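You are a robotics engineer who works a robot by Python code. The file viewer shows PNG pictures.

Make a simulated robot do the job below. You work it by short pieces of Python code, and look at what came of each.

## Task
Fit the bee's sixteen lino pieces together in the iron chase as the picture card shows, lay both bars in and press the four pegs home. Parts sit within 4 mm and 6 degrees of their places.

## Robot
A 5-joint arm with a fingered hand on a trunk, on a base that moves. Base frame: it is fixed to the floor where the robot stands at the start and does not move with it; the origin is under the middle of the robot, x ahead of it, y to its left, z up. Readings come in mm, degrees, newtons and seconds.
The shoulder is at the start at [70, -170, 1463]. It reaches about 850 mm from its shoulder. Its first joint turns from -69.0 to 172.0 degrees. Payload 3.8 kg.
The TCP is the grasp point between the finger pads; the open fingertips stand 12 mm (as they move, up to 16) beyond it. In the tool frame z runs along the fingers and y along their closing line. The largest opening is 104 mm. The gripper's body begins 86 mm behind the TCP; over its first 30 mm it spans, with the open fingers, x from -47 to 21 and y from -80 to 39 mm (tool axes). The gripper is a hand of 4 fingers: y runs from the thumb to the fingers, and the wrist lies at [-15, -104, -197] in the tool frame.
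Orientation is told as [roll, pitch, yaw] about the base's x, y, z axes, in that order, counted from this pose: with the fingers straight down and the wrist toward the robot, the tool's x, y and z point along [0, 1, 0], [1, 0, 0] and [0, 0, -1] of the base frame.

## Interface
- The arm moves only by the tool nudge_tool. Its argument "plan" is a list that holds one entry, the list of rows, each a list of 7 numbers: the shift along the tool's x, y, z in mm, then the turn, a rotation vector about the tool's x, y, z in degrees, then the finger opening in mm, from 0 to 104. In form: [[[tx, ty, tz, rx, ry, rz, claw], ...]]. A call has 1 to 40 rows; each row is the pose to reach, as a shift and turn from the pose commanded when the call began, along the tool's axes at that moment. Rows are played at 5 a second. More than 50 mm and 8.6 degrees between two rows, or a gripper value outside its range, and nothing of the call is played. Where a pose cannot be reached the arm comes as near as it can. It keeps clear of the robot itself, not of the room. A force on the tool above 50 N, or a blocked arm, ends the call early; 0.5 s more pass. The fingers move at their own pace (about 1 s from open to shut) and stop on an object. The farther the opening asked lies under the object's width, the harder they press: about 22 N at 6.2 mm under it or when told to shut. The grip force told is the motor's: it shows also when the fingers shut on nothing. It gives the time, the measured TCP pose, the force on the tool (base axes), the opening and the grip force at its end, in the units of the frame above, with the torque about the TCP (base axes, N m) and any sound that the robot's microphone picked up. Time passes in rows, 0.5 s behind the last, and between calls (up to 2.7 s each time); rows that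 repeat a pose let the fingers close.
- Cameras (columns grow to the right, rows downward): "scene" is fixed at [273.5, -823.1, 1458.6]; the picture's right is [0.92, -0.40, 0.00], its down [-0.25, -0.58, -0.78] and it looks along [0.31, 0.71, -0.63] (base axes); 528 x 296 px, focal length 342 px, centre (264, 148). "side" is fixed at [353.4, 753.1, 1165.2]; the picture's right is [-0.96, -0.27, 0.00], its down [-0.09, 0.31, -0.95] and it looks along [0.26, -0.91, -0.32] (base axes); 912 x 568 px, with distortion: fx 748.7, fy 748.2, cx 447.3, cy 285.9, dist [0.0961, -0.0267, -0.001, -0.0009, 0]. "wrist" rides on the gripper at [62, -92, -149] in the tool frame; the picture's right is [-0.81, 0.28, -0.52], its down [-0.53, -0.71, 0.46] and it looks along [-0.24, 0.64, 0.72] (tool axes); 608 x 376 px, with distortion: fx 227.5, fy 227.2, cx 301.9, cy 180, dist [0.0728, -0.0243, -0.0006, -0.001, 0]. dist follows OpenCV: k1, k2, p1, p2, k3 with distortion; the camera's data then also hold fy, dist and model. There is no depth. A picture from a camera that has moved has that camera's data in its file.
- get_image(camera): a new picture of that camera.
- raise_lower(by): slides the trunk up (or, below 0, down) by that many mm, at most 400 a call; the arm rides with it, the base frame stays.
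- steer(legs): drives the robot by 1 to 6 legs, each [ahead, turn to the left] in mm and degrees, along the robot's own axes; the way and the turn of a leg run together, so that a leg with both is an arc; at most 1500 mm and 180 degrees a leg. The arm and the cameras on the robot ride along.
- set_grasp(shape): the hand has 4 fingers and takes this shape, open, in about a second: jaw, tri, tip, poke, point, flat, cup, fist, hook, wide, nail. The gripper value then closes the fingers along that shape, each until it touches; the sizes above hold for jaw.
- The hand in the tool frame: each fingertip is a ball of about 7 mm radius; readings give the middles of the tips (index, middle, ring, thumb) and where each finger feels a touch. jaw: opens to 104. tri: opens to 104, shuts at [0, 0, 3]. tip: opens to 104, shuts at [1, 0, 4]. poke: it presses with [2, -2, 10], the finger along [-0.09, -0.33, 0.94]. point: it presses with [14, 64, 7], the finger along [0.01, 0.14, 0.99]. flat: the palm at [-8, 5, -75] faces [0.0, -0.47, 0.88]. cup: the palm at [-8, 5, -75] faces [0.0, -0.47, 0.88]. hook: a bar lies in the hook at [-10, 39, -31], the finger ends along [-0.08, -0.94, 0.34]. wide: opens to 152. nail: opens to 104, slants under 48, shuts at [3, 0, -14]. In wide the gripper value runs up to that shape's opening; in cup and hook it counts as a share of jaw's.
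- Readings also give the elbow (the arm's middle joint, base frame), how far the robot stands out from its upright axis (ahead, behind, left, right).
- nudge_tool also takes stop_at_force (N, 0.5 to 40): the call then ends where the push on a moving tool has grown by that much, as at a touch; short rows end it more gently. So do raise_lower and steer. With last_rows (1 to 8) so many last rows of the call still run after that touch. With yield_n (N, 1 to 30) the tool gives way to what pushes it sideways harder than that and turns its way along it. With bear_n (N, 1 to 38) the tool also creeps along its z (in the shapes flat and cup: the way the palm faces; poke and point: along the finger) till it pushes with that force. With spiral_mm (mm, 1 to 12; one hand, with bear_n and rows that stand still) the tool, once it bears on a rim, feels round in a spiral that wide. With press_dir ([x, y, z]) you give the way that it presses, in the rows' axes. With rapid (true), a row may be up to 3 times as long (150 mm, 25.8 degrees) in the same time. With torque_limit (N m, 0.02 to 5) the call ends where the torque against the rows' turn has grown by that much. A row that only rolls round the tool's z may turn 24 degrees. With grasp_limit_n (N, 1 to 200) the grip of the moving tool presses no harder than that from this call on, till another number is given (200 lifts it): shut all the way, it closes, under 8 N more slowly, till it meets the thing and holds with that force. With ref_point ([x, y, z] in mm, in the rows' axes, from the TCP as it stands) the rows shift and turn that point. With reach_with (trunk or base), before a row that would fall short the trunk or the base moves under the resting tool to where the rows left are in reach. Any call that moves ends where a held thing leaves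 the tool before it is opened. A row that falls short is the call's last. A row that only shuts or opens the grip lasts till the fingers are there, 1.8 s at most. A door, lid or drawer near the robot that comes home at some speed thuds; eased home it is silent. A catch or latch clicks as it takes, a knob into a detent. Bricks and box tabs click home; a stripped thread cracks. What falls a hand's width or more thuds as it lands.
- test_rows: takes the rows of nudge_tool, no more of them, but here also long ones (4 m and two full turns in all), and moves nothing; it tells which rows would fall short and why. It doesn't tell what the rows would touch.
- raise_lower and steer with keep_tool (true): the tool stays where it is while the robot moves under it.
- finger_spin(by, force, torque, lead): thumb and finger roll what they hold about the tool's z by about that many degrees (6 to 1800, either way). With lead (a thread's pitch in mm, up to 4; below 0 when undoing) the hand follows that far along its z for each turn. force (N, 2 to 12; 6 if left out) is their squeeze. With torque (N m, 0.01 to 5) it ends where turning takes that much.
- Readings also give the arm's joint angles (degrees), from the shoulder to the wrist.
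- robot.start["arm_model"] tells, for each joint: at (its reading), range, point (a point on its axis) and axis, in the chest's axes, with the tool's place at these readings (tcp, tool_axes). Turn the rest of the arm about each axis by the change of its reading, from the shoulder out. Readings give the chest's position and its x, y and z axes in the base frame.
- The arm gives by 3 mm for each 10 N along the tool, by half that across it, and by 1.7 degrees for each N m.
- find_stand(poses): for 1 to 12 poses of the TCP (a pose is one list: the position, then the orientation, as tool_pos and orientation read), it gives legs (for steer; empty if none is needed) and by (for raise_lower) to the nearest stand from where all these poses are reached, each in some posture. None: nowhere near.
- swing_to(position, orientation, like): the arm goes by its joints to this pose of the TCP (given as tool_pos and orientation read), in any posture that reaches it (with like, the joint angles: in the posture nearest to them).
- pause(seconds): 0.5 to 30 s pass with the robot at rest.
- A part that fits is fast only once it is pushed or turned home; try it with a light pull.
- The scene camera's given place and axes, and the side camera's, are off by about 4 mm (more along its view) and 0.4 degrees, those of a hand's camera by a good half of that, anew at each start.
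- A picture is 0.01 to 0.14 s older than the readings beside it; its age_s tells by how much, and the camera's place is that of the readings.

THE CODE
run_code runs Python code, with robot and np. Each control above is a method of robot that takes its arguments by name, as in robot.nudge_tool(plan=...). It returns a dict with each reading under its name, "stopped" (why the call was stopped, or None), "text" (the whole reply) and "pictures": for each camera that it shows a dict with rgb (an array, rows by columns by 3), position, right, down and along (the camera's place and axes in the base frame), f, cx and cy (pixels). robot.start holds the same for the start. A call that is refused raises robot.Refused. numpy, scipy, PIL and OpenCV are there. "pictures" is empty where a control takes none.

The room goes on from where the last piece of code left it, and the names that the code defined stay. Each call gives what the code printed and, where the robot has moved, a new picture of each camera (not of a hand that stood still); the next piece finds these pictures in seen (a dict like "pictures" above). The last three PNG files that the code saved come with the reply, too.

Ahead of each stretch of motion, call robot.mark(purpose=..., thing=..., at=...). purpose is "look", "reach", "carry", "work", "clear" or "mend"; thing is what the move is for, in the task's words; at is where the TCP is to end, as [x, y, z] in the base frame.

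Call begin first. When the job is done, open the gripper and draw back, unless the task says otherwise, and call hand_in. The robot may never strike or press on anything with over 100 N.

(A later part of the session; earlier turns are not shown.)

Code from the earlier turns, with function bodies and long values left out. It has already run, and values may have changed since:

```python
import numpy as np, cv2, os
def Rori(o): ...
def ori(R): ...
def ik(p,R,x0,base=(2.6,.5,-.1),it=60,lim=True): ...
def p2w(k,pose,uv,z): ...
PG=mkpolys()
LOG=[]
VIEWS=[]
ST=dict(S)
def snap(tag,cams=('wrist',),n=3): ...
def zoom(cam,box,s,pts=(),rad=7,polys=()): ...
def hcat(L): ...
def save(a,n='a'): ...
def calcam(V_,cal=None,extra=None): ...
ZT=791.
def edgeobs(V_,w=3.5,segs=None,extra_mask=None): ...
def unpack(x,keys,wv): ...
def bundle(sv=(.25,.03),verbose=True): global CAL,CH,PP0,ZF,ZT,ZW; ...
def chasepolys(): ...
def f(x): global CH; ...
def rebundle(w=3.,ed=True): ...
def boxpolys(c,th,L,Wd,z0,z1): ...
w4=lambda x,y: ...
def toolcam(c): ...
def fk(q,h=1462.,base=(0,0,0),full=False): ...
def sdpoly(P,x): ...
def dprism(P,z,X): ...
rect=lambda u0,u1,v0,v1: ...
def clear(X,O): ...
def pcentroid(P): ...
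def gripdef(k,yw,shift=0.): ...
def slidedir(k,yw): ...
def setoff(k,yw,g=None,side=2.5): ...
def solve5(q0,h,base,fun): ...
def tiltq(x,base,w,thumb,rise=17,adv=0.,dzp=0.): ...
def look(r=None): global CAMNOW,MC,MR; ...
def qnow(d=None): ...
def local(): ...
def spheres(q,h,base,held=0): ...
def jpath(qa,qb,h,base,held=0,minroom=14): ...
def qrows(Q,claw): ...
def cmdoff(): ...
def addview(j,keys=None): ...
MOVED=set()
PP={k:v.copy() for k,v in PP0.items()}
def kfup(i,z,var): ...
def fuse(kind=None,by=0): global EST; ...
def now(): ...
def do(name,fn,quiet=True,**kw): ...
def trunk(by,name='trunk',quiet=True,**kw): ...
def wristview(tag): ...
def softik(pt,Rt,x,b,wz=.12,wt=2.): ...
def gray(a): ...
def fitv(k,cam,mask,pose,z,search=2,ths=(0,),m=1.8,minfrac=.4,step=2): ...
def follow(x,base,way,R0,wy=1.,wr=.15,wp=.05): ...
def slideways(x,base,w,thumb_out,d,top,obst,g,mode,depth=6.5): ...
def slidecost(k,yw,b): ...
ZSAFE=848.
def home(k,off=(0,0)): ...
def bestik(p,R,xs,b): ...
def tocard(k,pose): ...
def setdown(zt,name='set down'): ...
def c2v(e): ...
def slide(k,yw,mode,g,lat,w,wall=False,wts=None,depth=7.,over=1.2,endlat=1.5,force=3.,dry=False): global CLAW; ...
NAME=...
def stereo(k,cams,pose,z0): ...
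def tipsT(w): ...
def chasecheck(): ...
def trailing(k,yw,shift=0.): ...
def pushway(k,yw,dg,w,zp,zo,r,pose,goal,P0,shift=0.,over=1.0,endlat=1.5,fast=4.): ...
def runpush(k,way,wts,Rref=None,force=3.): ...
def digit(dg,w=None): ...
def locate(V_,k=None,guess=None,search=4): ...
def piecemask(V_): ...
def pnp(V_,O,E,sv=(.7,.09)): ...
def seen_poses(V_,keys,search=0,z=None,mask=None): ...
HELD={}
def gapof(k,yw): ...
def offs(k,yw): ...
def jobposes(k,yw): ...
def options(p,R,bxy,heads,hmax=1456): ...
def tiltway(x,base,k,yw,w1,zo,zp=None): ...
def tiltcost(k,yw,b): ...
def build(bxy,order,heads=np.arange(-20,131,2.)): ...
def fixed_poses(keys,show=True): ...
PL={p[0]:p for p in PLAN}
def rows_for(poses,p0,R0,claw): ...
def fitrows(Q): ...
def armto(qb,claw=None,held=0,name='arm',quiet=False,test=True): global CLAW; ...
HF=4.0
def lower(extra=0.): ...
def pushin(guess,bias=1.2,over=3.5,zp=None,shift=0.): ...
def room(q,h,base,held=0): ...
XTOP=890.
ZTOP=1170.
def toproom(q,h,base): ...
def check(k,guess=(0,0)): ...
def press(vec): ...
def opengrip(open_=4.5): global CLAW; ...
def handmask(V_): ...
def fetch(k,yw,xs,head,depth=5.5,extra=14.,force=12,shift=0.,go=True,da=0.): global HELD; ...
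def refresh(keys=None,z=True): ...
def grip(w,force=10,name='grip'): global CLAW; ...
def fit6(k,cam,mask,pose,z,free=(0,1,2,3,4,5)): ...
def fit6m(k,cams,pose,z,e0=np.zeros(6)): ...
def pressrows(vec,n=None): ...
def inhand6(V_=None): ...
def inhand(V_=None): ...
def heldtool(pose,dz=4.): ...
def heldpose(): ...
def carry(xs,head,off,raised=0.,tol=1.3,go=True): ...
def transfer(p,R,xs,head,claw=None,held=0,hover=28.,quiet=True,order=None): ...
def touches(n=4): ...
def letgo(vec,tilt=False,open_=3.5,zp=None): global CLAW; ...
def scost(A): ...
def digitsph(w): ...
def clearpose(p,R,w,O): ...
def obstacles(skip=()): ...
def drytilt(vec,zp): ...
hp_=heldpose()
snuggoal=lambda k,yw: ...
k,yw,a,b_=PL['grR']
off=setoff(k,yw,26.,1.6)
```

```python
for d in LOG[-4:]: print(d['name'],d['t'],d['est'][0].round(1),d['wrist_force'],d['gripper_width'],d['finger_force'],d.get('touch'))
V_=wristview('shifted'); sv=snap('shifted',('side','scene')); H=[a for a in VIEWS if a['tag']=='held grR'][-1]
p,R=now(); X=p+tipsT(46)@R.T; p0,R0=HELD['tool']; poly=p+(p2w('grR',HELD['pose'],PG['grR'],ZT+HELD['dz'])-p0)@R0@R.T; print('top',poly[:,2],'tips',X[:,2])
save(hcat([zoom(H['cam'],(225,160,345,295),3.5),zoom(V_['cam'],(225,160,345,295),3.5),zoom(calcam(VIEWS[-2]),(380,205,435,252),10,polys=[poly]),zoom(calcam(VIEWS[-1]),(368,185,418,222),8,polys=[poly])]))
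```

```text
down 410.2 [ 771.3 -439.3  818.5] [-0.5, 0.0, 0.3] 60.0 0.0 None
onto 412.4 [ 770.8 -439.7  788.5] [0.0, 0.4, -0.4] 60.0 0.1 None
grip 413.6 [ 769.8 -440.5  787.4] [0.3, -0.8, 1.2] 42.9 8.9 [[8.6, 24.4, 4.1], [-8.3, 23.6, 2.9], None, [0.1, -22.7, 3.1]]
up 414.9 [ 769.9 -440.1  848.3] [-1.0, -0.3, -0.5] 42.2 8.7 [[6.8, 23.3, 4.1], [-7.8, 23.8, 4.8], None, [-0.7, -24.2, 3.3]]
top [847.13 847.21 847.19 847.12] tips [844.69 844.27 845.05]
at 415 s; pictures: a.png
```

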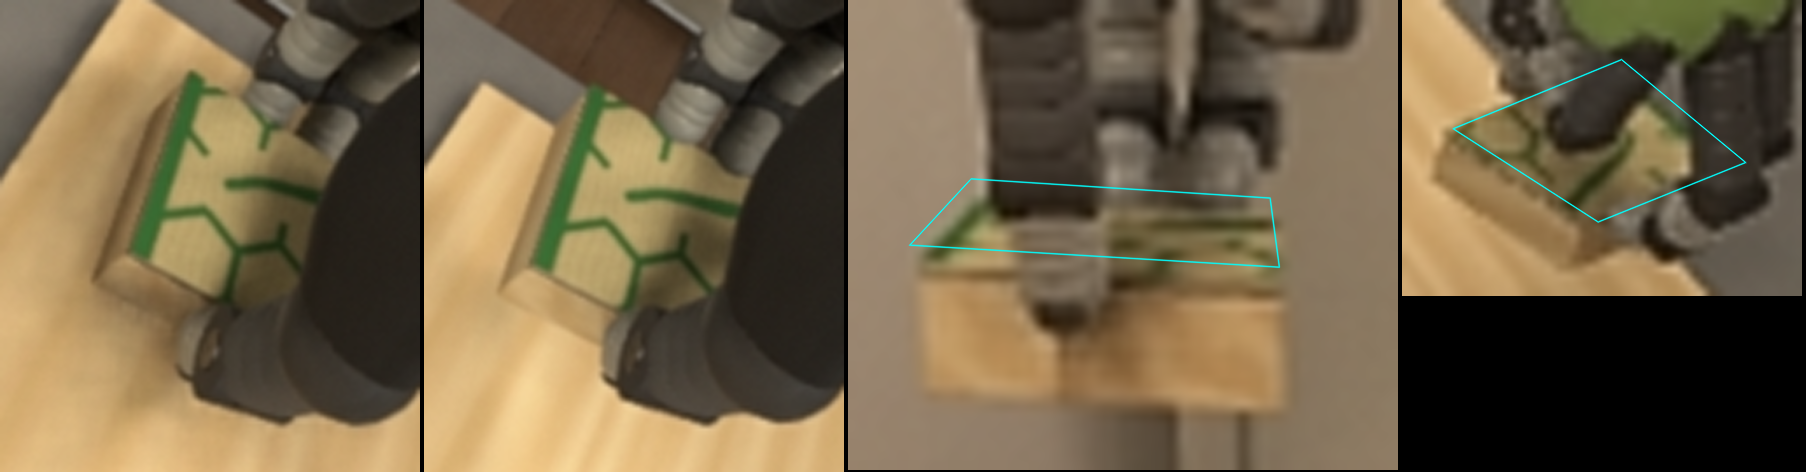

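```python
robot.mark(purpose='mend',thing='grip the right green piece anew',at=[770,-440,789])
zrest=HELD['tool'][0][2]-HELD['dz']+1.5; trunk(zrest+9-now()[0][2],'down'); trunk(-10.5,'set back',False,stop_at_force=2.)
w=gripdef('grR',90)[2]; CLAW=w+9; do('release',robot.nudge_tool,False,plan=[[[0,0,0,0,0,0,CLAW]]])
V_=wristview('set back'); o=fitv('grR',calcam(V_),handmask(V_),HELD['pose'],ZT,4,(-3,0,3),minfrac=.2); print(o['pose'],PP['grR'],o['ncc']); PP['grR']=o['pose']
c,a_,w,_=gripdef('grR',90); pg=p2w('grR',PP['grR'],c,0); print('hand against the grip point',now()[1].T@(now()[0]-pg)*[1,1,0])
```

```text
set back t 417.8 p [ 770.  -439.9  794.8] o [  0.1   0.  -89.2] F [0.0, 0.8, 0.7] w 42.2 8.7 res [ 0.2 -0.9  0.7] STOP the force on the tool changed by as much as was asked; the commanded pose is now the measured one 
release t 419.0 p [ 770.4 -439.9  794.8] o [  0.1   0.1 -89.2] F [-0.6, 0.1, -0.5] w 55.6 0.1 res [-0.2 -1.1 -0.1]  
[ 771.23 -439.66  187.48] [ 769.31 -439.65  187.03] 0.947735290875123
hand against the grip point [ 0.38 -0.66 -0.  ]
at 419 s; pictures: scene, wrist, side
```

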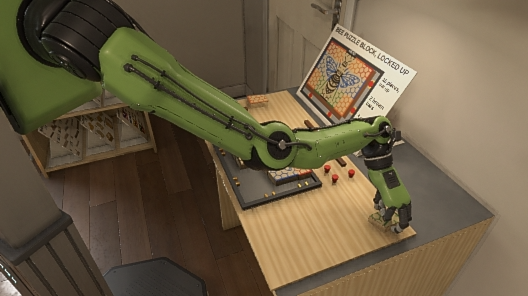

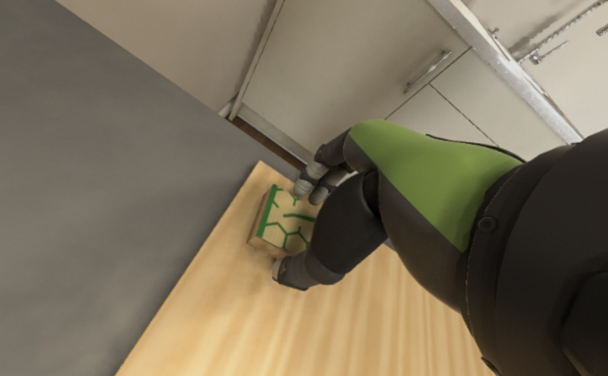

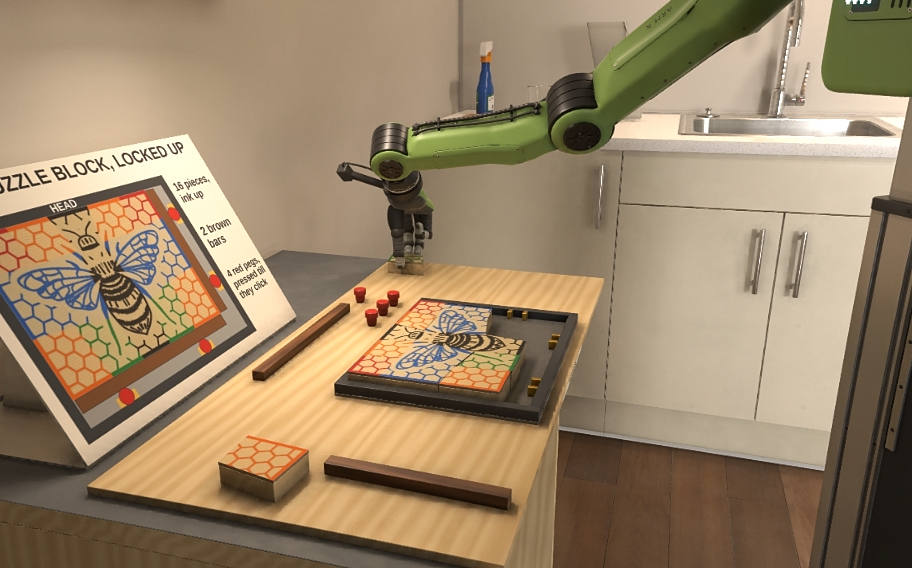

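```python
import inspect
print(now(), CLAW, HELD, PL['grR'], PL['obR'])
```

```text
(array([ 770.42, -439.89,  794.84]), array([[ 1.  ,  0.01,  0.  ],
       [ 0.01, -1.  ,  0.  ],
       [ 0.  , -0.  , -1.  ]])) 56.03222630383054 {'k': 'grR', 'yw': 90, 'pose': array([ 771.21, -439.26,  187.43]), 'tool': (array([ 769.81, -440.53,  787.42]), array([[ 1.  ,  0.01,  0.  ],
       [ 0.01, -1.  , -0.  ],
       [ 0.  ,  0.  , -1.  ]])), 'w': np.float64(46.43222630383054), 'dz': np.float64(-6.501947161232238), 'tilt': array([1.57, 0.43])} ('grR', 90, array([  26.61,   41.36,   47.15,  -89.07,  101.02, 1262.5 ,   36.  ,    0.47,   74.02, -165.67,    0.  ]), array([ -51.27,  112.07,  124.73,   -6.54,   74.45, 1162.05,   36.  ,    0.22,   74.02, -165.67,   55.45])) ('obR', 90, array([ -53.62,  111.83,   81.86,    6.52,  113.83, 1144.23,   80.  ,    0.21,   74.02, -165.67,    0.  ]), array([ -55.93,   40.76,   67.73,   26.05,   37.42, 1425.37,   80.  ,    0.16,   74.02, -165.67,   15.37]))
at 419 s; pictures: none, as the robot has not moved
```

```python
k='grR'; c,a,w,_=gripdef(k,90); print(w,_)
robot.mark(purpose='mend',thing='grip the right green piece anew',at=[770,-440,789])
trunk(789.3-now()[0][2],'onto',False,stop_at_force=4); assert not ST['stopped']
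grip(w,11); print(ST.get('touch'))
V_=wristview('held '+k); o=fitv(k,calcam(V_),handmask(V_),PP[k],ZT,2,(-3,0,3),minfrac=.2); print(o['pose'],o['ncc'],PP[k])
HELD=dict(k=k,yw=90,pose=o['pose'],tool=now(),w=w-.6)
```

```text
47.03222630383054 1.4231206034523096
onto t 419.9 p [ 771.1 -440.   790.1] o [  0.1   0.1 -89.3] F [-0.4, -1.3, -0.2] w 55.7 0.1 res [-0.4 -0.3  1. ]  
grip t 421.0 p [ 770.3 -440.3  789.5] o [  0.1   0.1 -89.3] F [0.0, -0.8, 0.1] w 42.4 10.8 res [0.3 0.7 1.2]  
[[9.2, 22.2, 4.3], [-8.6, 22.6, 2.8], None, [0.0, -23.2, 2.9]]
[ 770.96 -440.41  186.73] 0.9557165720041267 [ 771.23 -439.66  187.48]
at 421 s; pictures: scene, wrist, side
```

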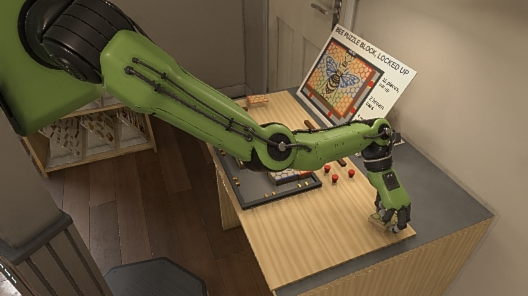

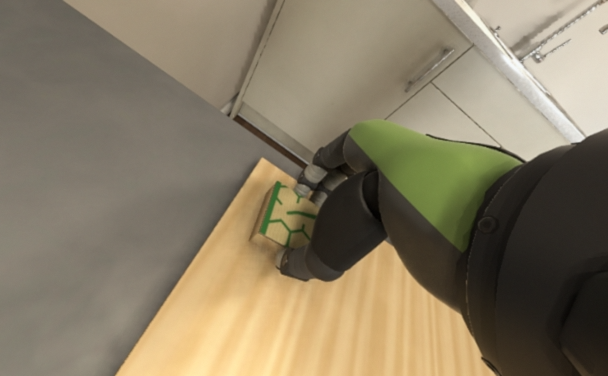

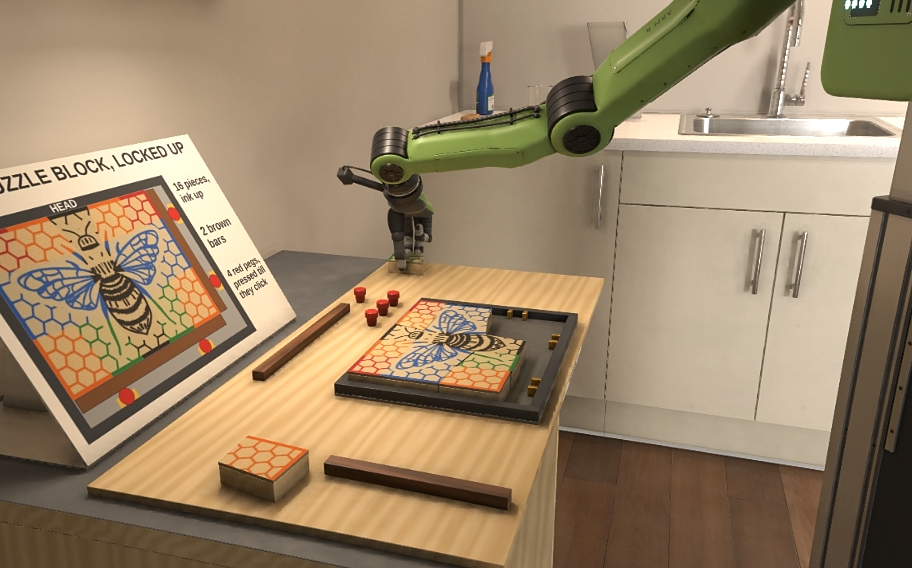

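```python
k,yw,a,b_=PL['grR']; off=setoff(k,yw,26.,1.6); print(off)
pl,Rl=heldtool(home(k,off),HF+.8); robot.mark(purpose='carry',thing='the %s piece'%NAME[k],at=pl.round().tolist())
trunk(10,'lift off',False,stop_at_force=15)
o=inhand(); print(o['pose']-HELD['pose'],o['ncc'],HELD.get('dz'),ST.get('touch'))
carry(b_,b_[6],off,raised=.8)
print(HELD, ST.get('touch'))
```

```text
[26.38 -1.01]
lift off t 422.4 p [ 770.4 -439.5  799.2] o [  0.1   0.  -89.2] F [0.1, 0.0, -0.1] w 41.8 11.0 res [ 1.   0.2 -1.7]  
[-0.13  0.52  1.29] 0.9576976562673405 None [[7.5, 22.9, 3.7], [-8.4, 23.0, 4.6], None, [-0.9, -24.3, 3.3]]
arm t 424.4 p [ 766.6 -430.6  845.5] o [  1.   -1.3 -83.8] F [0.4, 0.2, 0.3] w 23.7 10.5 res [ 1.6 -0.4 -1.1] STOP stopped in row 3: the held thing left the tool; the commanded pose is now the measured one {'stopped in row 3': 'the held thing left the tool; the commanded pose is now the measured one'}
Traceback (most recent call last):
  File "code92", line 6, in <module>
    carry(b_,b_[6],off,raised=.8)
    ~~~~~^^^^^^^^^^^^^^^^^^^^^^^^
  File "code69", line 31, in carry
    pl,Rl=heldtool(goal,HF+raised); transfer(pl,Rl,xb,head,held=1,hover=28-raised)
                                    ~~~~~~~~^^^^^^^^^^^^^^^^^^^^^^^^^^^^^^^^^^^^^^
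  File "code69", line 54, in transfer
    if np.linalg.norm(now()[0][:2]-p[:2])>1.8 or np.abs(xb[:5]-x[:5]).max()>4: armto(xb[:5],claw,held)
                                                                               ~~~~~^^^^^^^^^^^^^^^^^^
  File "code44", line 24, in armto
    do(name,robot.nudge_tool,True,plan=[qrows(Q[i:i+40],c1)]); assert not ST['stopped']
                                                                      ^^^^^^^^^^^^^^^^^
AssertionError
at 425 s; pictures: scene, wrist, side
```

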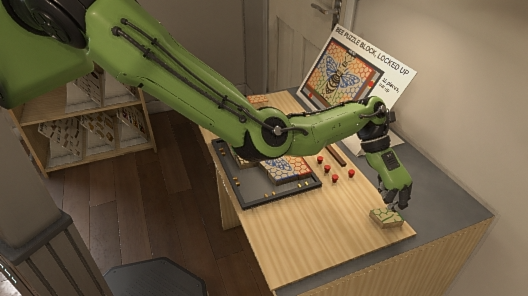

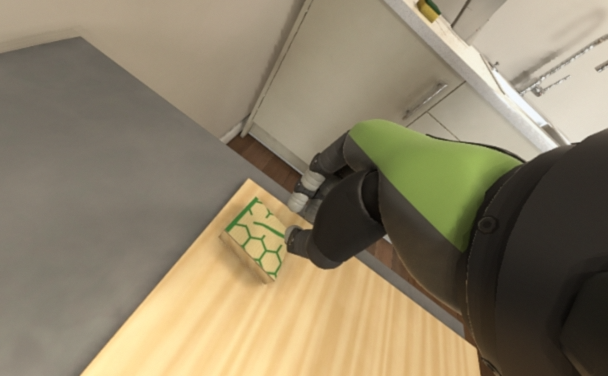

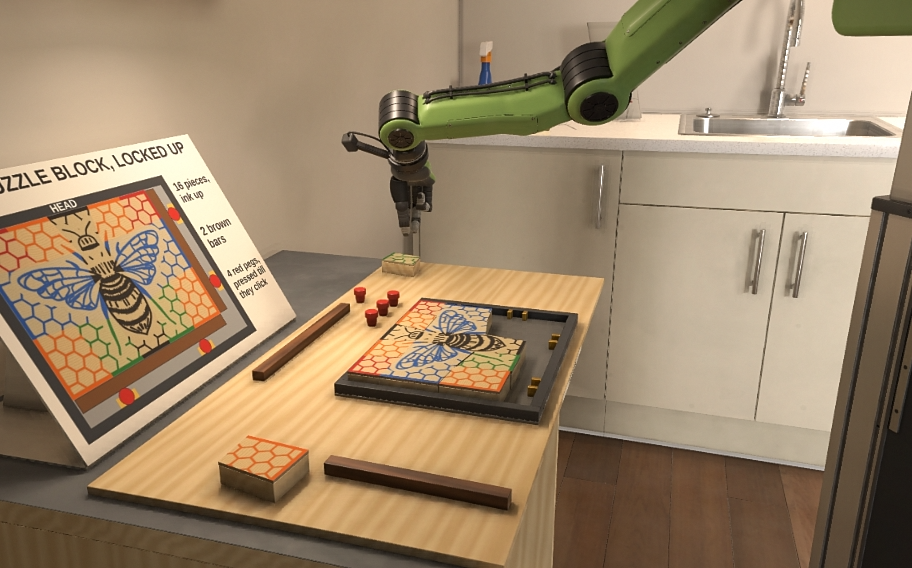

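```python
for d in LOG[-14:]:
    print({kk:d[kk] for kk in d if kk in('name','t','tool_pos','gripper_width','finger_force','touch','wrist_force','sound','sounds')})
print(HELD)
print([ (v['tag'],v['st']['t']) for v in VIEWS[-10:]])
print(LOG[-1].keys())
ims=[zoom(v['cam'],(230,130,370,300),3) for v in VIEWS[-4:] if v['name']=='wrist']
save(hcat(ims) if len(ims)>1 else ims[0],'a')
```

```text
{'t': 403.4, 'tool_pos': [526.7, -195.0, 919.4], 'wrist_force': [-0.8, 0.1, 0.7], 'gripper_width': 55.2, 'finger_force': 0.0, 'name': 'turn'}
{'t': 409.2, 'tool_pos': [770.3, -439.3, 849.5], 'wrist_force': [-0.9, -0.4, -0.2], 'gripper_width': 60.0, 'finger_force': 0.1, 'name': 'arm'}
{'t': 410.2, 'tool_pos': [771.2, -439.4, 817.7], 'wrist_force': [-0.5, 0.0, 0.3], 'gripper_width': 60.0, 'finger_force': 0.0, 'name': 'down'}
{'t': 412.4, 'tool_pos': [770.6, -440.3, 788.9], 'wrist_force': [0.0, 0.4, -0.4], 'gripper_width': 60.0, 'finger_force': 0.1, 'name': 'onto'}
{'t': 413.6, 'tool_pos': [769.8, -440.5, 787.2], 'wrist_force': [0.3, -0.8, 1.2], 'gripper_width': 42.9, 'finger_force': 8.9, 'touch': [[8.6, 24.4, 4.1], [-8.3, 23.6, 2.9], None, [0.1, -22.7, 3.1]], 'name': 'grip'}
{'t': 414.9, 'tool_pos': [769.5, -439.4, 848.4], 'wrist_force': [-1.0, -0.3, -0.5], 'gripper_width': 42.2, 'finger_force': 8.7, 'touch': [[6.8, 23.3, 4.1], [-7.8, 23.8, 4.8], None, [-0.7, -24.2, 3.3]], 'name': 'up'}
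{'t': 416.0, 'tool_pos': [771.0, -441.3, 805.6], 'wrist_force': [-0.1, -0.4, 0.0], 'gripper_width': 42.2, 'finger_force': 9.1, 'touch': [[7.8, 22.9, 4.2], [-8.8, 23.8, 3.8], None, [0.4, -24.4, 3.4]], 'name': 'down'}
{'t': 417.8, 'tool_pos': [769.5, -440.9, 795.5], 'wrist_force': [0.0, 0.8, 0.7], 'gripper_width': 42.2, 'finger_force': 8.7, 'touch': [[8.4, 23.3, 3.8], [-7.8, 22.8, 4.0], None, [-0.2, -23.8, 2.7]], 'name': 'set back'}
{'t': 419.0, 'tool_pos': [769.7, -441.0, 795.1], 'wrist_force': [-0.6, 0.1, -0.5], 'gripper_width': 55.6, 'finger_force': 0.1, 'name': 'release'}
{'t': 419.9, 'tool_pos': [770.6, -439.7, 789.9], 'wrist_force': [-0.4, -1.3, -0.2], 'gripper_width': 55.7, 'finger_force': 0.1, 'name': 'onto'}
{'t': 421.0, 'tool_pos': [770.2, -439.6, 789.4], 'wrist_force': [0.0, -0.8, 0.1], 'gripper_width': 42.4, 'finger_force': 10.8, 'touch': [[9.2, 22.2, 4.3], [-8.6, 22.6, 2.8], None, [0.0, -23.2, 2.9]], 'name': 'grip'}
{'t': 422.4, 'tool_pos': [770.8, -439.2, 797.9], 'wrist_force': [0.1, 0.0, -0.1], 'gripper_width': 41.8, 'finger_force': 11.0, 'touch': [[7.5, 22.9, 3.7], [-8.4, 23.0, 4.6], None, [-0.9, -24.3, 3.3]], 'name': 'lift off'}
{'t': 423.5, 'tool_pos': [771.1, -439.0, 848.9], 'wrist_force': [0.4, 0.0, -0.2], 'gripper_width': 41.8, 'finger_force': 10.7, 'touch': [[7.8, 23.0, 3.5], [-9.6, 23.1, 3.7], None, [-0.7, -24.0, 2.7]], 'name': 'up'}
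{'t': 424.4, 'tool_pos': [768.2, -431.0, 844.6], 'wrist_force': [0.4, 0.2, 0.3], 'gripper_width': 23.7, 'finger_force': 10.5, 'name': 'arm'}
{'k': 'grR', 'yw': 90, 'pose': array([ 770.96, -440.41,  186.73]), 'tool': (array([ 770.35, -440.35,  789.46]), array([[ 1.  ,  0.01,  0.  ],
       [ 0.01, -1.  ,  0.  ],
       [ 0.  , -0.  , -1.  ]])), 'w': np.float64(46.43222630383054)}
[('fix', 413.6), ('fix', 413.6), ('held', 414.9), ('shifted', 414.9), ('shifted', 414.9), ('shifted', 414.9), ('set back', 419.0), ('held grR', 421.0), ('held', 422.4), ('held', 423.5)]
dict_keys(['stopped', 'text', 't', 'tool_pos', 'orientation', 'wrist_force', 'torque', 'gripper_width', 'finger_force', 'shape', 'fingertips', 'joint angles', 'elbow', "joints allow a turn about the tool's z of", 'trunk travel left (down, up)', 'robot x, y, heading', 'stands out', 'chest position', 'chest axes', 'stops so far', 'stopped in row 3', 'name', 'cam', 'est', 'res'])
at 425 s; pictures: a.png
```

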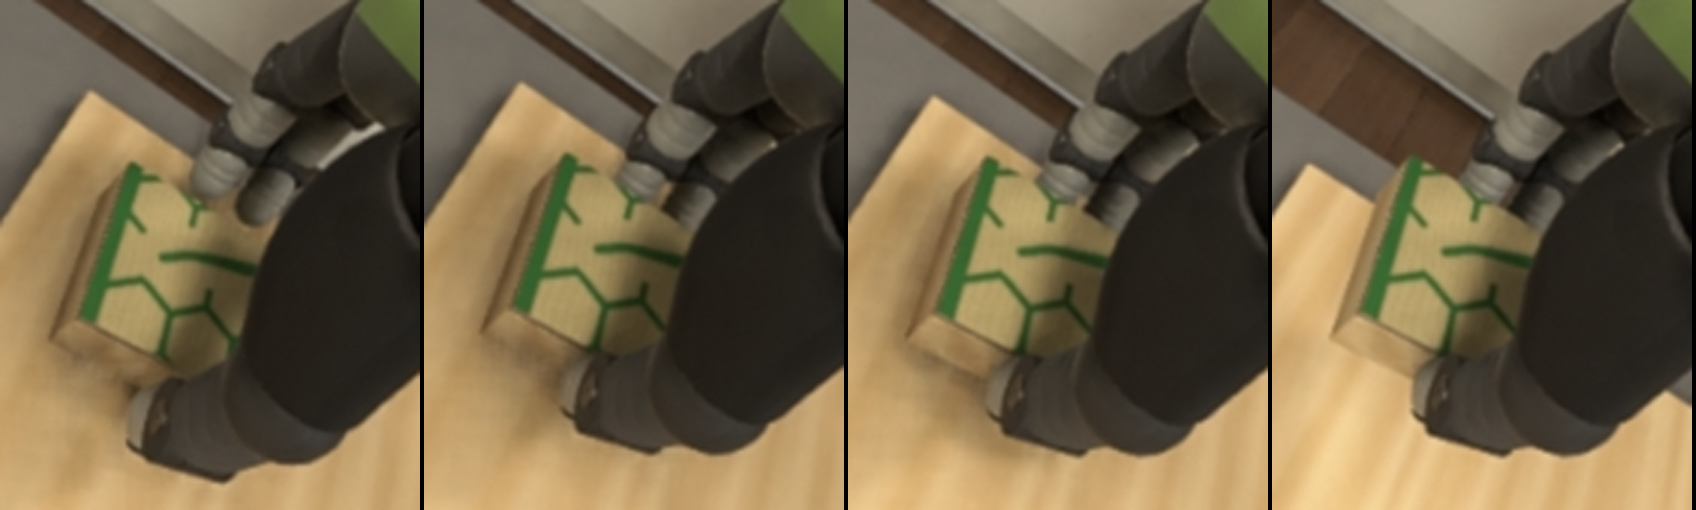

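```python
for i,d in enumerate(LOG):
    if d['name']=='grip':
        seq=[]
        for e in LOG[i:i+9]:
            seq.append('%s %.1f/%.1f'%(e['name'][:4],e['gripper_width'],e['finger_force']))
            if e['name']=='release': break
        print(d['t'],np.round(d['tool_pos']),'depth',round(ZT-d['tool_pos'][2]+3.7,1),seq)
print(LOG[-1]['text'])
```

```text
Traceback (most recent call last):
  File "code94", line 3, in <module>
    if d['name']=='grip':
       ~^^^^^^^^
KeyError: 'name'
at 425 s; pictures: none, as the robot has not moved
```

```python
k='grR'; V_=wristview('fallen grR'); cam=calcam(V_); m=handmask(V_); best=None
for dx in(-20,0,20):
  for dy in(-20,0,20):
    o=fitv(k,cam,m,PP[k]+[dx,dy,0],ZT,10,tuple(range(-40,41,8)),minfrac=.3)
    if o and (best is None or o['ncc']>best['ncc']): best=o
print(best['pose'],best['ncc'],best['frac'],PP[k]); print(fit6(k,cam,m,best['pose'],ZT))
P=p2w(k,best['pose'],PG[k],ZT); sn=snap('fallen',('scene','side'))
save(zoom(cam,(200,150,360,310),5,polys=[P]),'a')
```

```text
[ 779.32 -434.18  173.05] 0.9863282672494785 0.8291399817017383 [ 771.23 -439.66  187.48]
(array([-0.13, -0.56, -1.08, -0.61,  0.34,  0.03]), np.float64(0.988348828747993))
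at 425 s; pictures: a.png
```

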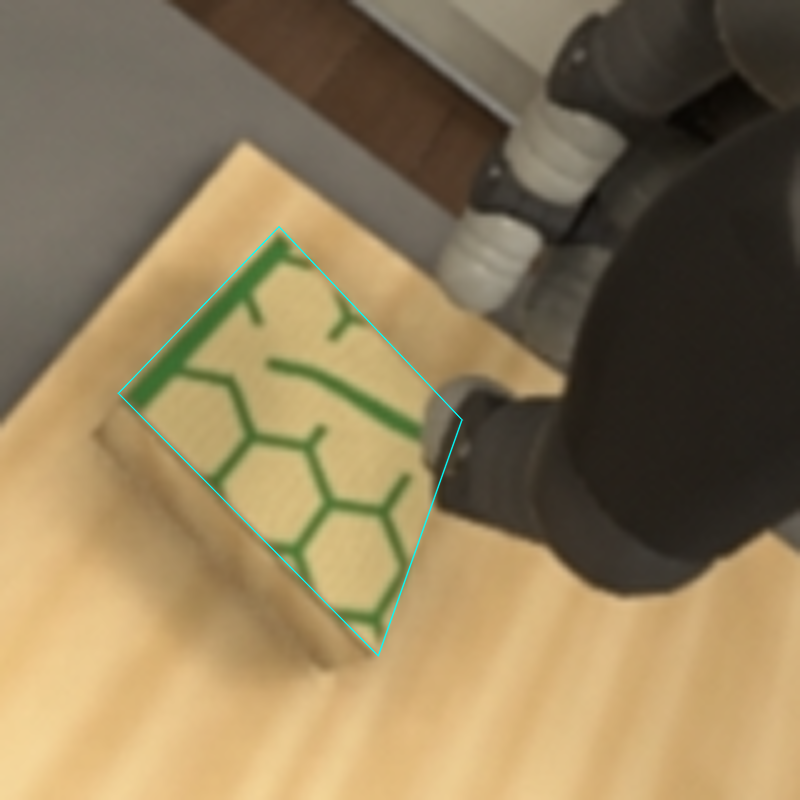

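```python
PP['grR']=best['pose'].copy(); HELD={}; MOVED.discard('grR')
for i,d in enumerate(LOG):
    if d.get('name')=='grip':
        seq=[]
        for e in LOG[i:i+9]:
            seq.append('%s %.1f/%.1f'%(e['name'][:4],e['gripper_width'],e['finger_force']))
            if e['name']=='release': break
        print(d['t'],np.round(d['tool_pos']),'depth',round(ZT-d['tool_pos'][2]+3.7,1),seq)
print(LOG[-1]['text'])
for k in ('grR','obR'): print(k,PG[k].round(1).tolist(),pcentroid(PG[k]),[np.round(gripdef(k,y)[1:],1) for y in(0,90,-90)],gripdef(k,90)[0])
```

```text
18.0 [579. 228. 789.] depth 7.7 ['grip 42.9/9.7', 'up 44.1/7.8', 'turn 44.1/8.9', 'arm 44.1/8.7', 'down 44.1/8.5', 'set  44.1/8.7', 'set  43.9/8.4', 'rele 52.4/0.1']
56.4 [727. -62. 790.] depth 6.2 ['grip 45.5/10.0', 'up 45.5/9.1', 'arm 46.0/9.7', 'down 46.0/8.8', 'set  46.0/9.0', 'rele 55.7/0.0']
83.5 [781. 210. 790.] depth 6.0 ['grip 44.1/11.0', 'up 44.0/7.5', 'turn 44.0/8.6', 'arm 44.3/8.9', 'arm 44.3/9.2', 'turn 43.7/7.7', 'arm 44.2/9.1', 'down 44.2/8.7', 'trim 44.2/8.6']
117.5 [ 582. -437.  792.] depth 4.9 ['grip 37.7/8.2', 'up 39.3/8.2', 'turn 39.4/8.0', 'arm 39.4/8.2', 'down 39.3/8.1', 'set  39.3/8.2', 'snug 39.4/8.8', 'rele 48.5/0.0']
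140.5 [688. 108. 792.] depth 5.0 ['grip 37.2/6.7', 'up 36.5/2.1', 'grip 37.9/9.6', 'arm 37.4/9.8', 'turn 37.4/10.1', 'down 37.4/10.5', 'trim 37.4/9.7', 'set  36.5/10.1', 'snug 36.2/10.1']
143.4 [686. 108. 930.] depth -133.8 ['grip 37.9/9.6', 'arm 37.4/9.8', 'turn 37.4/10.1', 'down 37.4/10.5', 'trim 37.4/9.7', 'set  36.5/10.1', 'snug 36.2/10.1', 'rele 48.4/0.1']
162.9 [ 583. -332.  790.] depth 6.0 ['grip 44.3/12.0', 'up 44.6/12.0', 'arm 44.5/12.0', 'down 44.5/12.2', 'trim 44.5/12.2', 'set  44.5/11.7', 'snug 44.1/12.1', 'rele 56.2/0.0']
190.6 [ 676. -437.  791.] depth 5.7 ['grip 45.8/12.0', 'up 44.9/12.2', 'turn 44.7/11.8', 'arm 44.4/12.2', 'down 44.3/11.7', 'set  44.8/12.6', 'snug 44.8/11.9', 'set  44.8/11.9', 'rele 56.6/0.1']
214.9 [ 771. -336.  789.] depth 7.3 ['grip 52.9/9.8', 'up 52.6/10.7', 'arm 52.7/9.7', 'turn 52.9/9.8', 'down 52.9/10.1', 'set  52.9/10.0', 'snug 52.9/9.8', 'rele 64.4/0.1']
240.4 [ 489. -432.  789.] depth 7.4 ['grip 46.2/10.3', 'up 45.4/10.0', 'turn 45.1/10.0', 'arm 44.7/10.7', 'down 44.7/9.9', 'set  44.7/10.0', 'rele 57.1/0.0']
271.3 [591. 109. 789.] depth 7.6 ['grip 37.2/8.9', 'up 36.5/9.3', 'turn 36.5/8.8', 'arm 36.3/9.3', 'down 35.8/8.7', 'set  35.1/8.7', 'rele 45.2/0.0']
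299.6 [ 678. -332.  790.] depth 6.9 ['grip 46.9/8.9', 'up 46.9/9.6', 'turn 46.9/8.5', 'arm 46.9/8.4', 'down 48.0/8.4', 'set  48.0/9.1', 'rele 59.6/0.0']
327.1 [793. 100. 790.] depth 6.9 ['grip 47.0/9.7', 'up 45.7/10.2', 'turn 46.5/9.7', 'arm 45.7/10.4', 'down 46.6/9.4', 'set  45.8/9.9', 'rele 55.5/0.1']
354.5 [ 490. -331.  789.] depth 7.3 ['grip 66.5/10.0', 'up 64.6/10.6', 'turn 64.6/9.9', 'arm 64.5/9.3', 'down 64.5/10.1', 'trim 64.5/10.0', 'set  66.6/10.1', 'rele 75.6/0.1']
384.4 [498. 111. 789.] depth 7.3 ['grip 46.2/9.2', 'up 45.9/9.1', 'turn 45.9/9.3', 'arm 45.9/8.8', 'down 45.9/8.7', 'trim 45.9/8.5', 'set  45.9/8.6', 'rele 56.2/0.1']
413.6 [ 770. -440.  787.] depth 9.3 ['grip 42.9/8.9', 'up 42.2/8.7', 'down 42.2/9.1', 'set  42.2/8.7', 'rele 55.6/0.1']
421.0 [ 770. -440.  789.] depth 7.1 ['grip 42.4/10.8', 'lift 41.8/11.0', 'up 41.8/10.7', 'arm 23.7/10.5']
t: 424.4
tool_pos: [768.2, -431.0, 844.6]
orientation: [1.0, -1.3, -83.8]
wrist_force: [0.4, 0.2, 0.3]
torque: [-0.01, 0.02, 0.0]
gripper_width: 23.7
finger_force: 10.5
shape: tri
fingertips: [[8.2, 16.6, 3.3], [-9.1, 17.9, 2.1], [-25.4, -5.5, -59.0], [1.0, -12.9, 1.3]]
joint angles: [21.5, 41.2, 0.0, 54.8, 0.0, -89.1, 100.1]
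elbow: [460.2, -369.6, 1091.7]
joints allow a turn about the tool's z of: [0.0, 0.0]
trunk travel left (down, up): [-772.0, 168.0]
robot x, y, heading: [69.2, -163.8, 35.8]
stands out: [532.0, 272.0, 309.0, 670.0]
chest position: [76.7, -166.4, 1319.1]
chest axes: [[0.8089, 0.588, -0.0015], [-0.588, 0.8089, 0.0006], [0.0016, 0.0004, 1.0]]
stops so far: 1
stopped in row 3: the held thing left the tool; the commanded pose is now the measured one
grR [[153.0, 125.3], [200.5, 115.0], [195.0, 180.0], [147.0, 180.0]] [174.56 150.16] [array([12.2, 59.4, 12.2]), array([83.7, 47. ,  1.4]), array([-94.8,  47. ,   1.4])] [173.94 150.09]
obR [[200.5, 115.0], [250.0, 111.0], [250.0, 180.0], [195.0, 180.0]] [224.12 147.1 ] [array([ 4.6, 66.9,  4.6]), array([85.2, 52.2,  4.8]), array([-90. ,  52.2,   4.8])] [223.99 147.08]
at 425 s; pictures: none, as the robot has not moved
```

```python
k='grR'; c,a_,w,_=gripdef(k,90); O=obstacles([k])
for depth in(7,10,12,13):
  for g in(26,30,33,36):
    ps=home(k,setoff(k,90,g,1.6)); p=p2w(k,ps,c,ZT+HF+.8-depth+3.7); R=Rori([0,0,ps[2]+a_])
    print(depth,g,setoff(k,90,g,1.6).round(1),clearpose(p,R,w-2,O),clearpose(p,R,w+9,O))
pg=p2w(k,PP[k],c,ZT-12+3.7); Rg=Rori([0,0,PP[k][2]+a_]); x,b=local(); print(pg,ori(Rg),x,b)
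print(ik(pg,Rg,PL[k][2][:6],b))
print(options(pg,Rg,b[:2],[20,28,36,44]).round(1))
```

```text
7 26 [26.4 -1. ] [(6.7, 'floor'), (7.7, 'floor')] [(2.9, 'tail'), (7.7, 'floor')]
7 30 [30.3 -1.9] [(6.7, 'floor'), (7.7, 'floor')] [(6.1, 'wingR'), (7.7, 'floor')]
7 33 [33.2 -2.5] [(6.7, 'floor'), (7.7, 'floor')] [(6.1, 'wingR'), (7.7, 'floor')]
7 36 [36.2 -3.1] [(6.7, 'floor'), (7.7, 'floor')] [(6.1, 'wingR'), (7.7, 'floor')]
10 26 [26.4 -1. ] [(3.7, 'floor'), (4.7, 'floor')] [(1.6, 'tail'), (4.7, 'floor')]
10 30 [30.3 -1.9] [(3.7, 'floor'), (4.7, 'floor')] [(3.7, 'floor'), (4.7, 'floor')]
10 33 [33.2 -2.5] [(3.7, 'floor'), (4.7, 'floor')] [(3.7, 'floor'), (4.7, 'floor')]
10 36 [36.2 -3.1] [(3.7, 'floor'), (4.7, 'floor')] [(3.7, 'floor'), (4.7, 'floor')]
12 26 [26.4 -1. ] [(1.7, 'floor'), (2.7, 'floor')] [(1.2, 'tail'), (2.7, 'floor')]
12 30 [30.3 -1.9] [(1.7, 'floor'), (2.7, 'floor')] [(1.7, 'floor'), (2.7, 'floor')]
12 33 [33.2 -2.5] [(1.7, 'floor'), (2.7, 'floor')] [(1.7, 'floor'), (2.7, 'floor')]
12 36 [36.2 -3.1] [(1.7, 'floor'), (2.7, 'floor')] [(1.7, 'floor'), (2.7, 'floor')]
13 26 [26.4 -1. ] [(0.7, 'floor'), (1.7, 'floor')] [(0.7, 'floor'), (1.7, 'floor')]
13 30 [30.3 -1.9] [(0.7, 'floor'), (1.7, 'floor')] [(0.7, 'floor'), (1.7, 'floor')]
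13 33 [33.2 -2.5] [(0.7, 'floor'), (1.7, 'floor')] [(0.7, 'floor'), (1.7, 'floor')]
13 36 [36.2 -3.1] [(0.7, 'floor'), (1.7, 'floor')] [(0.7, 'floor'), (1.7, 'floor')]
[ 779.4  -434.26  784.46] [   0.      0.   -103.21] [  21.5    41.2    54.8   -89.1   100.1  1319.43] [  74.98 -167.09   36.04]
(array([  36.2 ,   46.3 ,   54.55, -111.66,  104.16, 1132.23]), np.float64(0.00305379443048991))
[[  38.    45.7   16.5  -79.4  110.4 1272.8   44.     0.3]]
at 425 s; pictures: none, as the robot has not moved
```

```python
pg=p2w(k,PP[k],c,ZT-11+3.7); ps=home(k,setoff(k,90,30,1.6)); pl=p2w(k,ps,c,ZT+HF+.8-11+3.7); Rl=Rori([0,0,ps[2]+a_])
np.set_printoptions(linewidth=200,suppress=True)
print(options(pg,Rg,b[:2],[37,38,39,40,41,42,43,44,46,48]).round(2))
print(options(pl,Rl,b[:2],[36,38,40,42,44]).round(2))
print(ZSAFE,XTOP,ZTOP)
```

```text
[[  34.76   44.46   46.4  -103.04  107.03 1186.79   37.      0.99]
 [  34.58   43.94   40.8   -97.89  108.33 1213.48   38.      0.68]
 [  34.8    43.81   35.98  -93.79  109.15 1231.9    39.      0.54]
 [  35.23   43.92   31.59  -90.28  109.71 1245.59   40.      0.45]
 [  35.79   44.18   27.49  -87.16  110.08 1255.97   41.      0.39]
 [  36.46   44.57   23.64  -84.35  110.31 1263.85   42.      0.35]
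 [  37.19   45.07   20.    -81.78  110.42 1269.68   43.      0.33]
 [  37.95   45.66   16.54  -79.43  110.44 1273.84   44.      0.31]]
[[ -51.45  111.75  124.54   -6.42   74.09 1159.51   36.      0.22]
 [ -53.2   107.78  123.21   -6.82   71.4  1175.91   38.      0.22]
 [ -54.67  103.89  121.81   -6.95   68.87 1191.08   40.      0.22]
 [ -55.91  100.07  120.34   -6.86   66.5  1205.28   42.      0.21]
 [ -56.95   96.33  118.82   -6.58   64.25 1218.71   44.      0.21]]
848.0 890.0 1170.0
at 425 s; pictures: none, as the robot has not moved
```

```python
src=inspect.getsource(fetch).replace("go=True,da=0.):","go=True,da=0.,purpose='reach'):").replace("purpose='reach',thing","purpose=purpose,thing"); FETCHSRC=src; exec(src)
CLAW=ST['gripper_width']
xs=options(pg,Rg,b[:2],[40])[0]; XPL=options(pl,Rl,b[:2],[40])[0]
fetch('grR',90,xs,40.,depth=11,extra=16.,force=16,purpose='mend')
```

```text
arm t 427.4 {'room': 33, 'tilt': 2, 'length': 52, 'rows': 7} 7 dq 0.3
hover: seen [-1.  -0.9  0.1] 0.93 error [ 0. -1.] -0.2
grip t 432.2 p [ 778.3 -433.7  784.6] o [  -0.1    0.  -103.3] F [0.9, -1.2, 0.1] w 39.6 16.3 res [-0.   0.2  1.2]  
held: moved [-0.   1.6 -0.6] 0.95 touch [[9.4, 21.8, 4.8], [-8.5, 22.6, 4.2], None, [0.7, -25.2, 2.8]] depth 11.9
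at 432 s; pictures: scene, wrist, side
```

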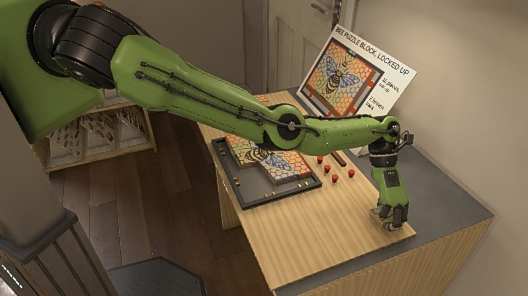

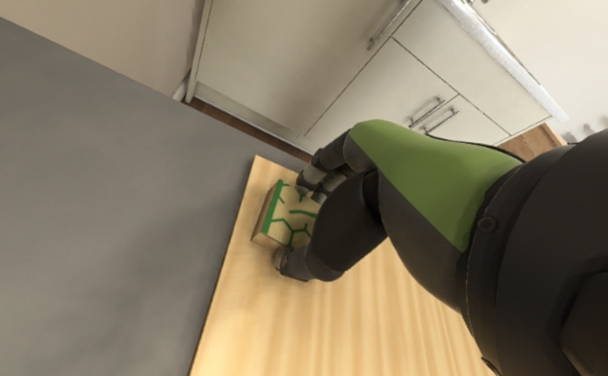

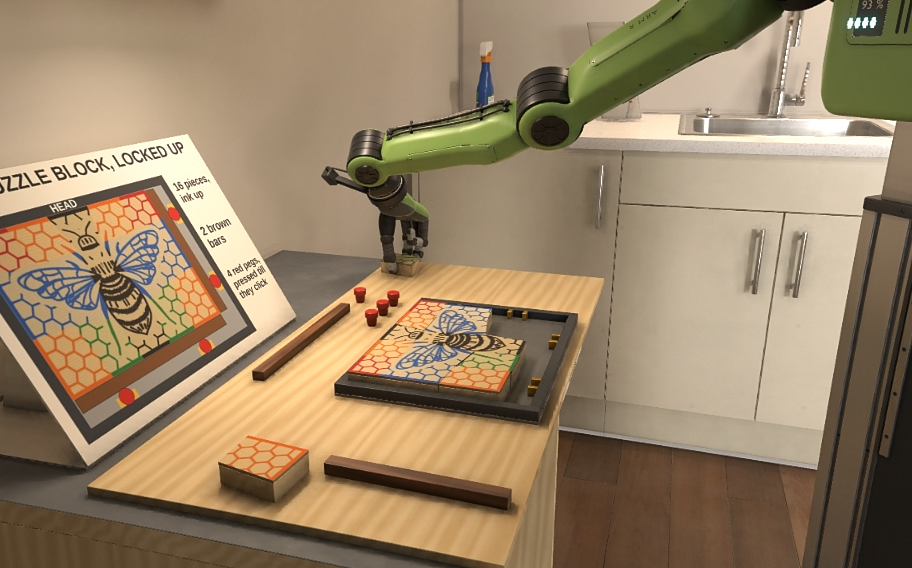

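```python
off=setoff('grR',90,29.,1.6); print(off)
carry(XPL,40.,off,raised=.8)
print(HELD, ST.get('touch'))
```

```text
[29.32 -1.65]
arm t 439.7 {'room': 13, 'tilt': 11, 'length': 378, 'rows': 28} 28 dq 0.1
over place: slip [-0.5  0.1  0.1] view says [0.5 1.2 0.4] error (u,v) [-1.4 -0.8] 0.1
over place: slip [-0.2  0.   0.1] view says [0.3 1.3 0.2] error (u,v) [ 0.3 -0.8] 0.1
{'k': 'grR', 'yw': 90, 'pose': array([ 778.85, -432.59,  172.59]), 'tool': (array([ 778.27, -433.71,  784.58]), array([[ 0.97, -0.23, -0.  ],
       [-0.23, -0.97,  0.  ],
       [-0.  , -0.  , -1.  ]])), 'w': np.float64(46.43222630383054), 'ec': array([0.33, 1.26, 0.15]), 'er': array([ 0.3 , -0.85]), 'z': np.float64(789.3806242384962)} [[8.1, 22.1, 3.4], [-8.7, 22.0, 4.3], None, [-1.5, -23.8, 2.7]]
at 442 s; pictures: scene, wrist, side
```

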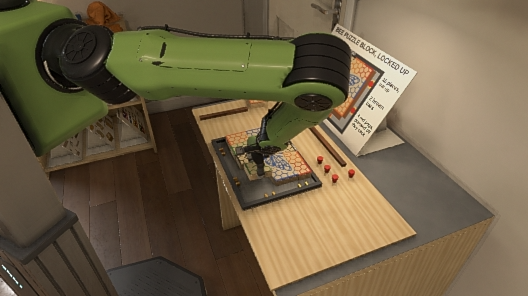

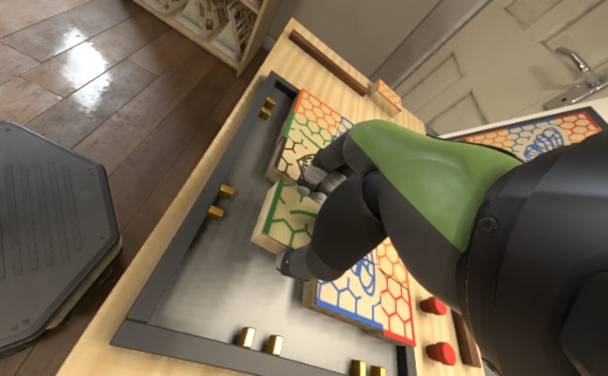

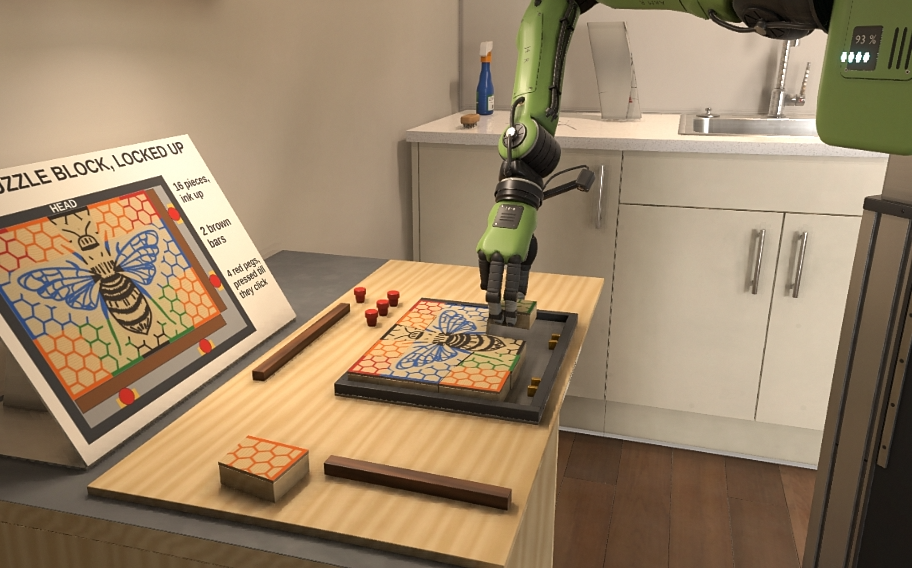

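```python
lower(); hp_=heldpose(); print(hp_); drytilt((0,-.3),ZT+HF-7.5)
```

```text
set down t 444.1 p [ 529.8 -171.9  789.3] o [-0.2 -0.  83.1] F [-0.4, -0.4, -0.2] w 39.0 15.4 res [ 0.3  0.3 -0.5]  
[28.99 -2.18  0.72  1.53]
   snug turns [-0. -0.  0.] dz 0.0
0.010341741146703498 [[-6.0, 7.0, -1.0], [-10.0, 9.0, -1.0], [-15.0, 10.0, -1.0], [-20.0, 11.0, -1.0], [-19.0, 7.0, -1.0], [-19.0, 2.0, -0.0], [-23.0, -2.0, 0.0]]
[(1.8, 'floor'), (2.8, 'floor')] [-54. 104. 122.  -7.  69.]
[(6.2, 'wingR'), (3.2, 'floor')] [-53. 100. 115.   8.  70.]
[(7.7, 'wingR'), (3.8, 'floor')] [-52.  96. 113.  14.  68.]
[(9.0, 'wingR'), (4.4, 'floor')] [-50.  91. 111.  19.  66.]
[(11.9, 'wingR'), (5.1, 'floor')] [-49.  87. 109.  24.  63.]
[(9.1, 'tail'), (5.0, 'floor')] [-48.  86. 112.  17.  61.]
[(4.8, 'tail'), (5.0, 'floor')] [-48.  85. 117.   9.  57.]
[(9.8, 'tail'), (4.9, 'floor')] [-46.  78. 119.   6.  49.]
at 444 s; pictures: scene, wrist, side
```

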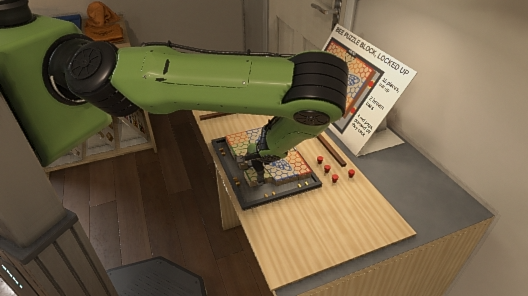

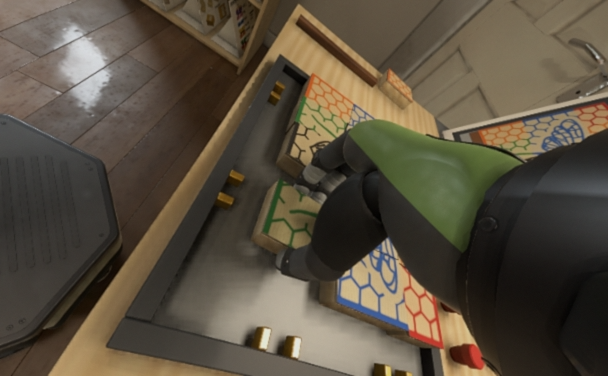

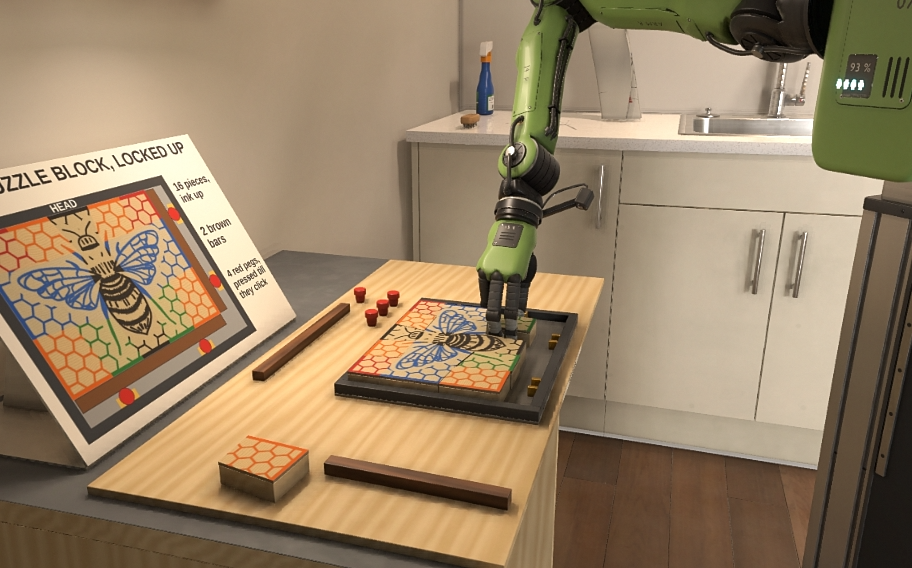

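```python
robot.mark(purpose='work',thing='slide the right green piece home',at=(now()[0]+c2v((-30,3))).round().tolist())
letgo((0,-.3),True,zp=ZT+HF-7.5)
cam=pushin((29.,-2.3),bias=4.6,over=3.,zp=ZT+HF-7.5,shift=1.)
save(zoom(cam,(180,100,420,340),4,polys=[p2w('grR',PP['grR'],PG['grR'],ZT+HF)]),'a')
```

```text
touch 22.2 23.8 open to 51.1
   snug turns [-0. -0.  0.] dz 0.0
tilt [-20.  11.  -1.]
release t 447.4 p [ 531.2 -171.6  804.1] o [ 11.1 -19.8  82.4] F [0.1, 0.3, 0.2] w 51.7 0.1 res [ 0.   0.4 -1.3]  
lies at [27.4 -2.3  0.6] to go 28.3 stop at -1.0
push t 451.7 p [ 536.6 -147.1  804.1] o [ -2.5 -20.9  83.1] F [0.3, -0.8, -0.5] w 51.3 0.1 res [ 0.4 -0.7 -1. ]  
   rows 14 turns [24. 10.  1.]
grR now at [-2.   0.2  0.2] 0.91
at 452 s; pictures: scene, wrist, side, a.png
```

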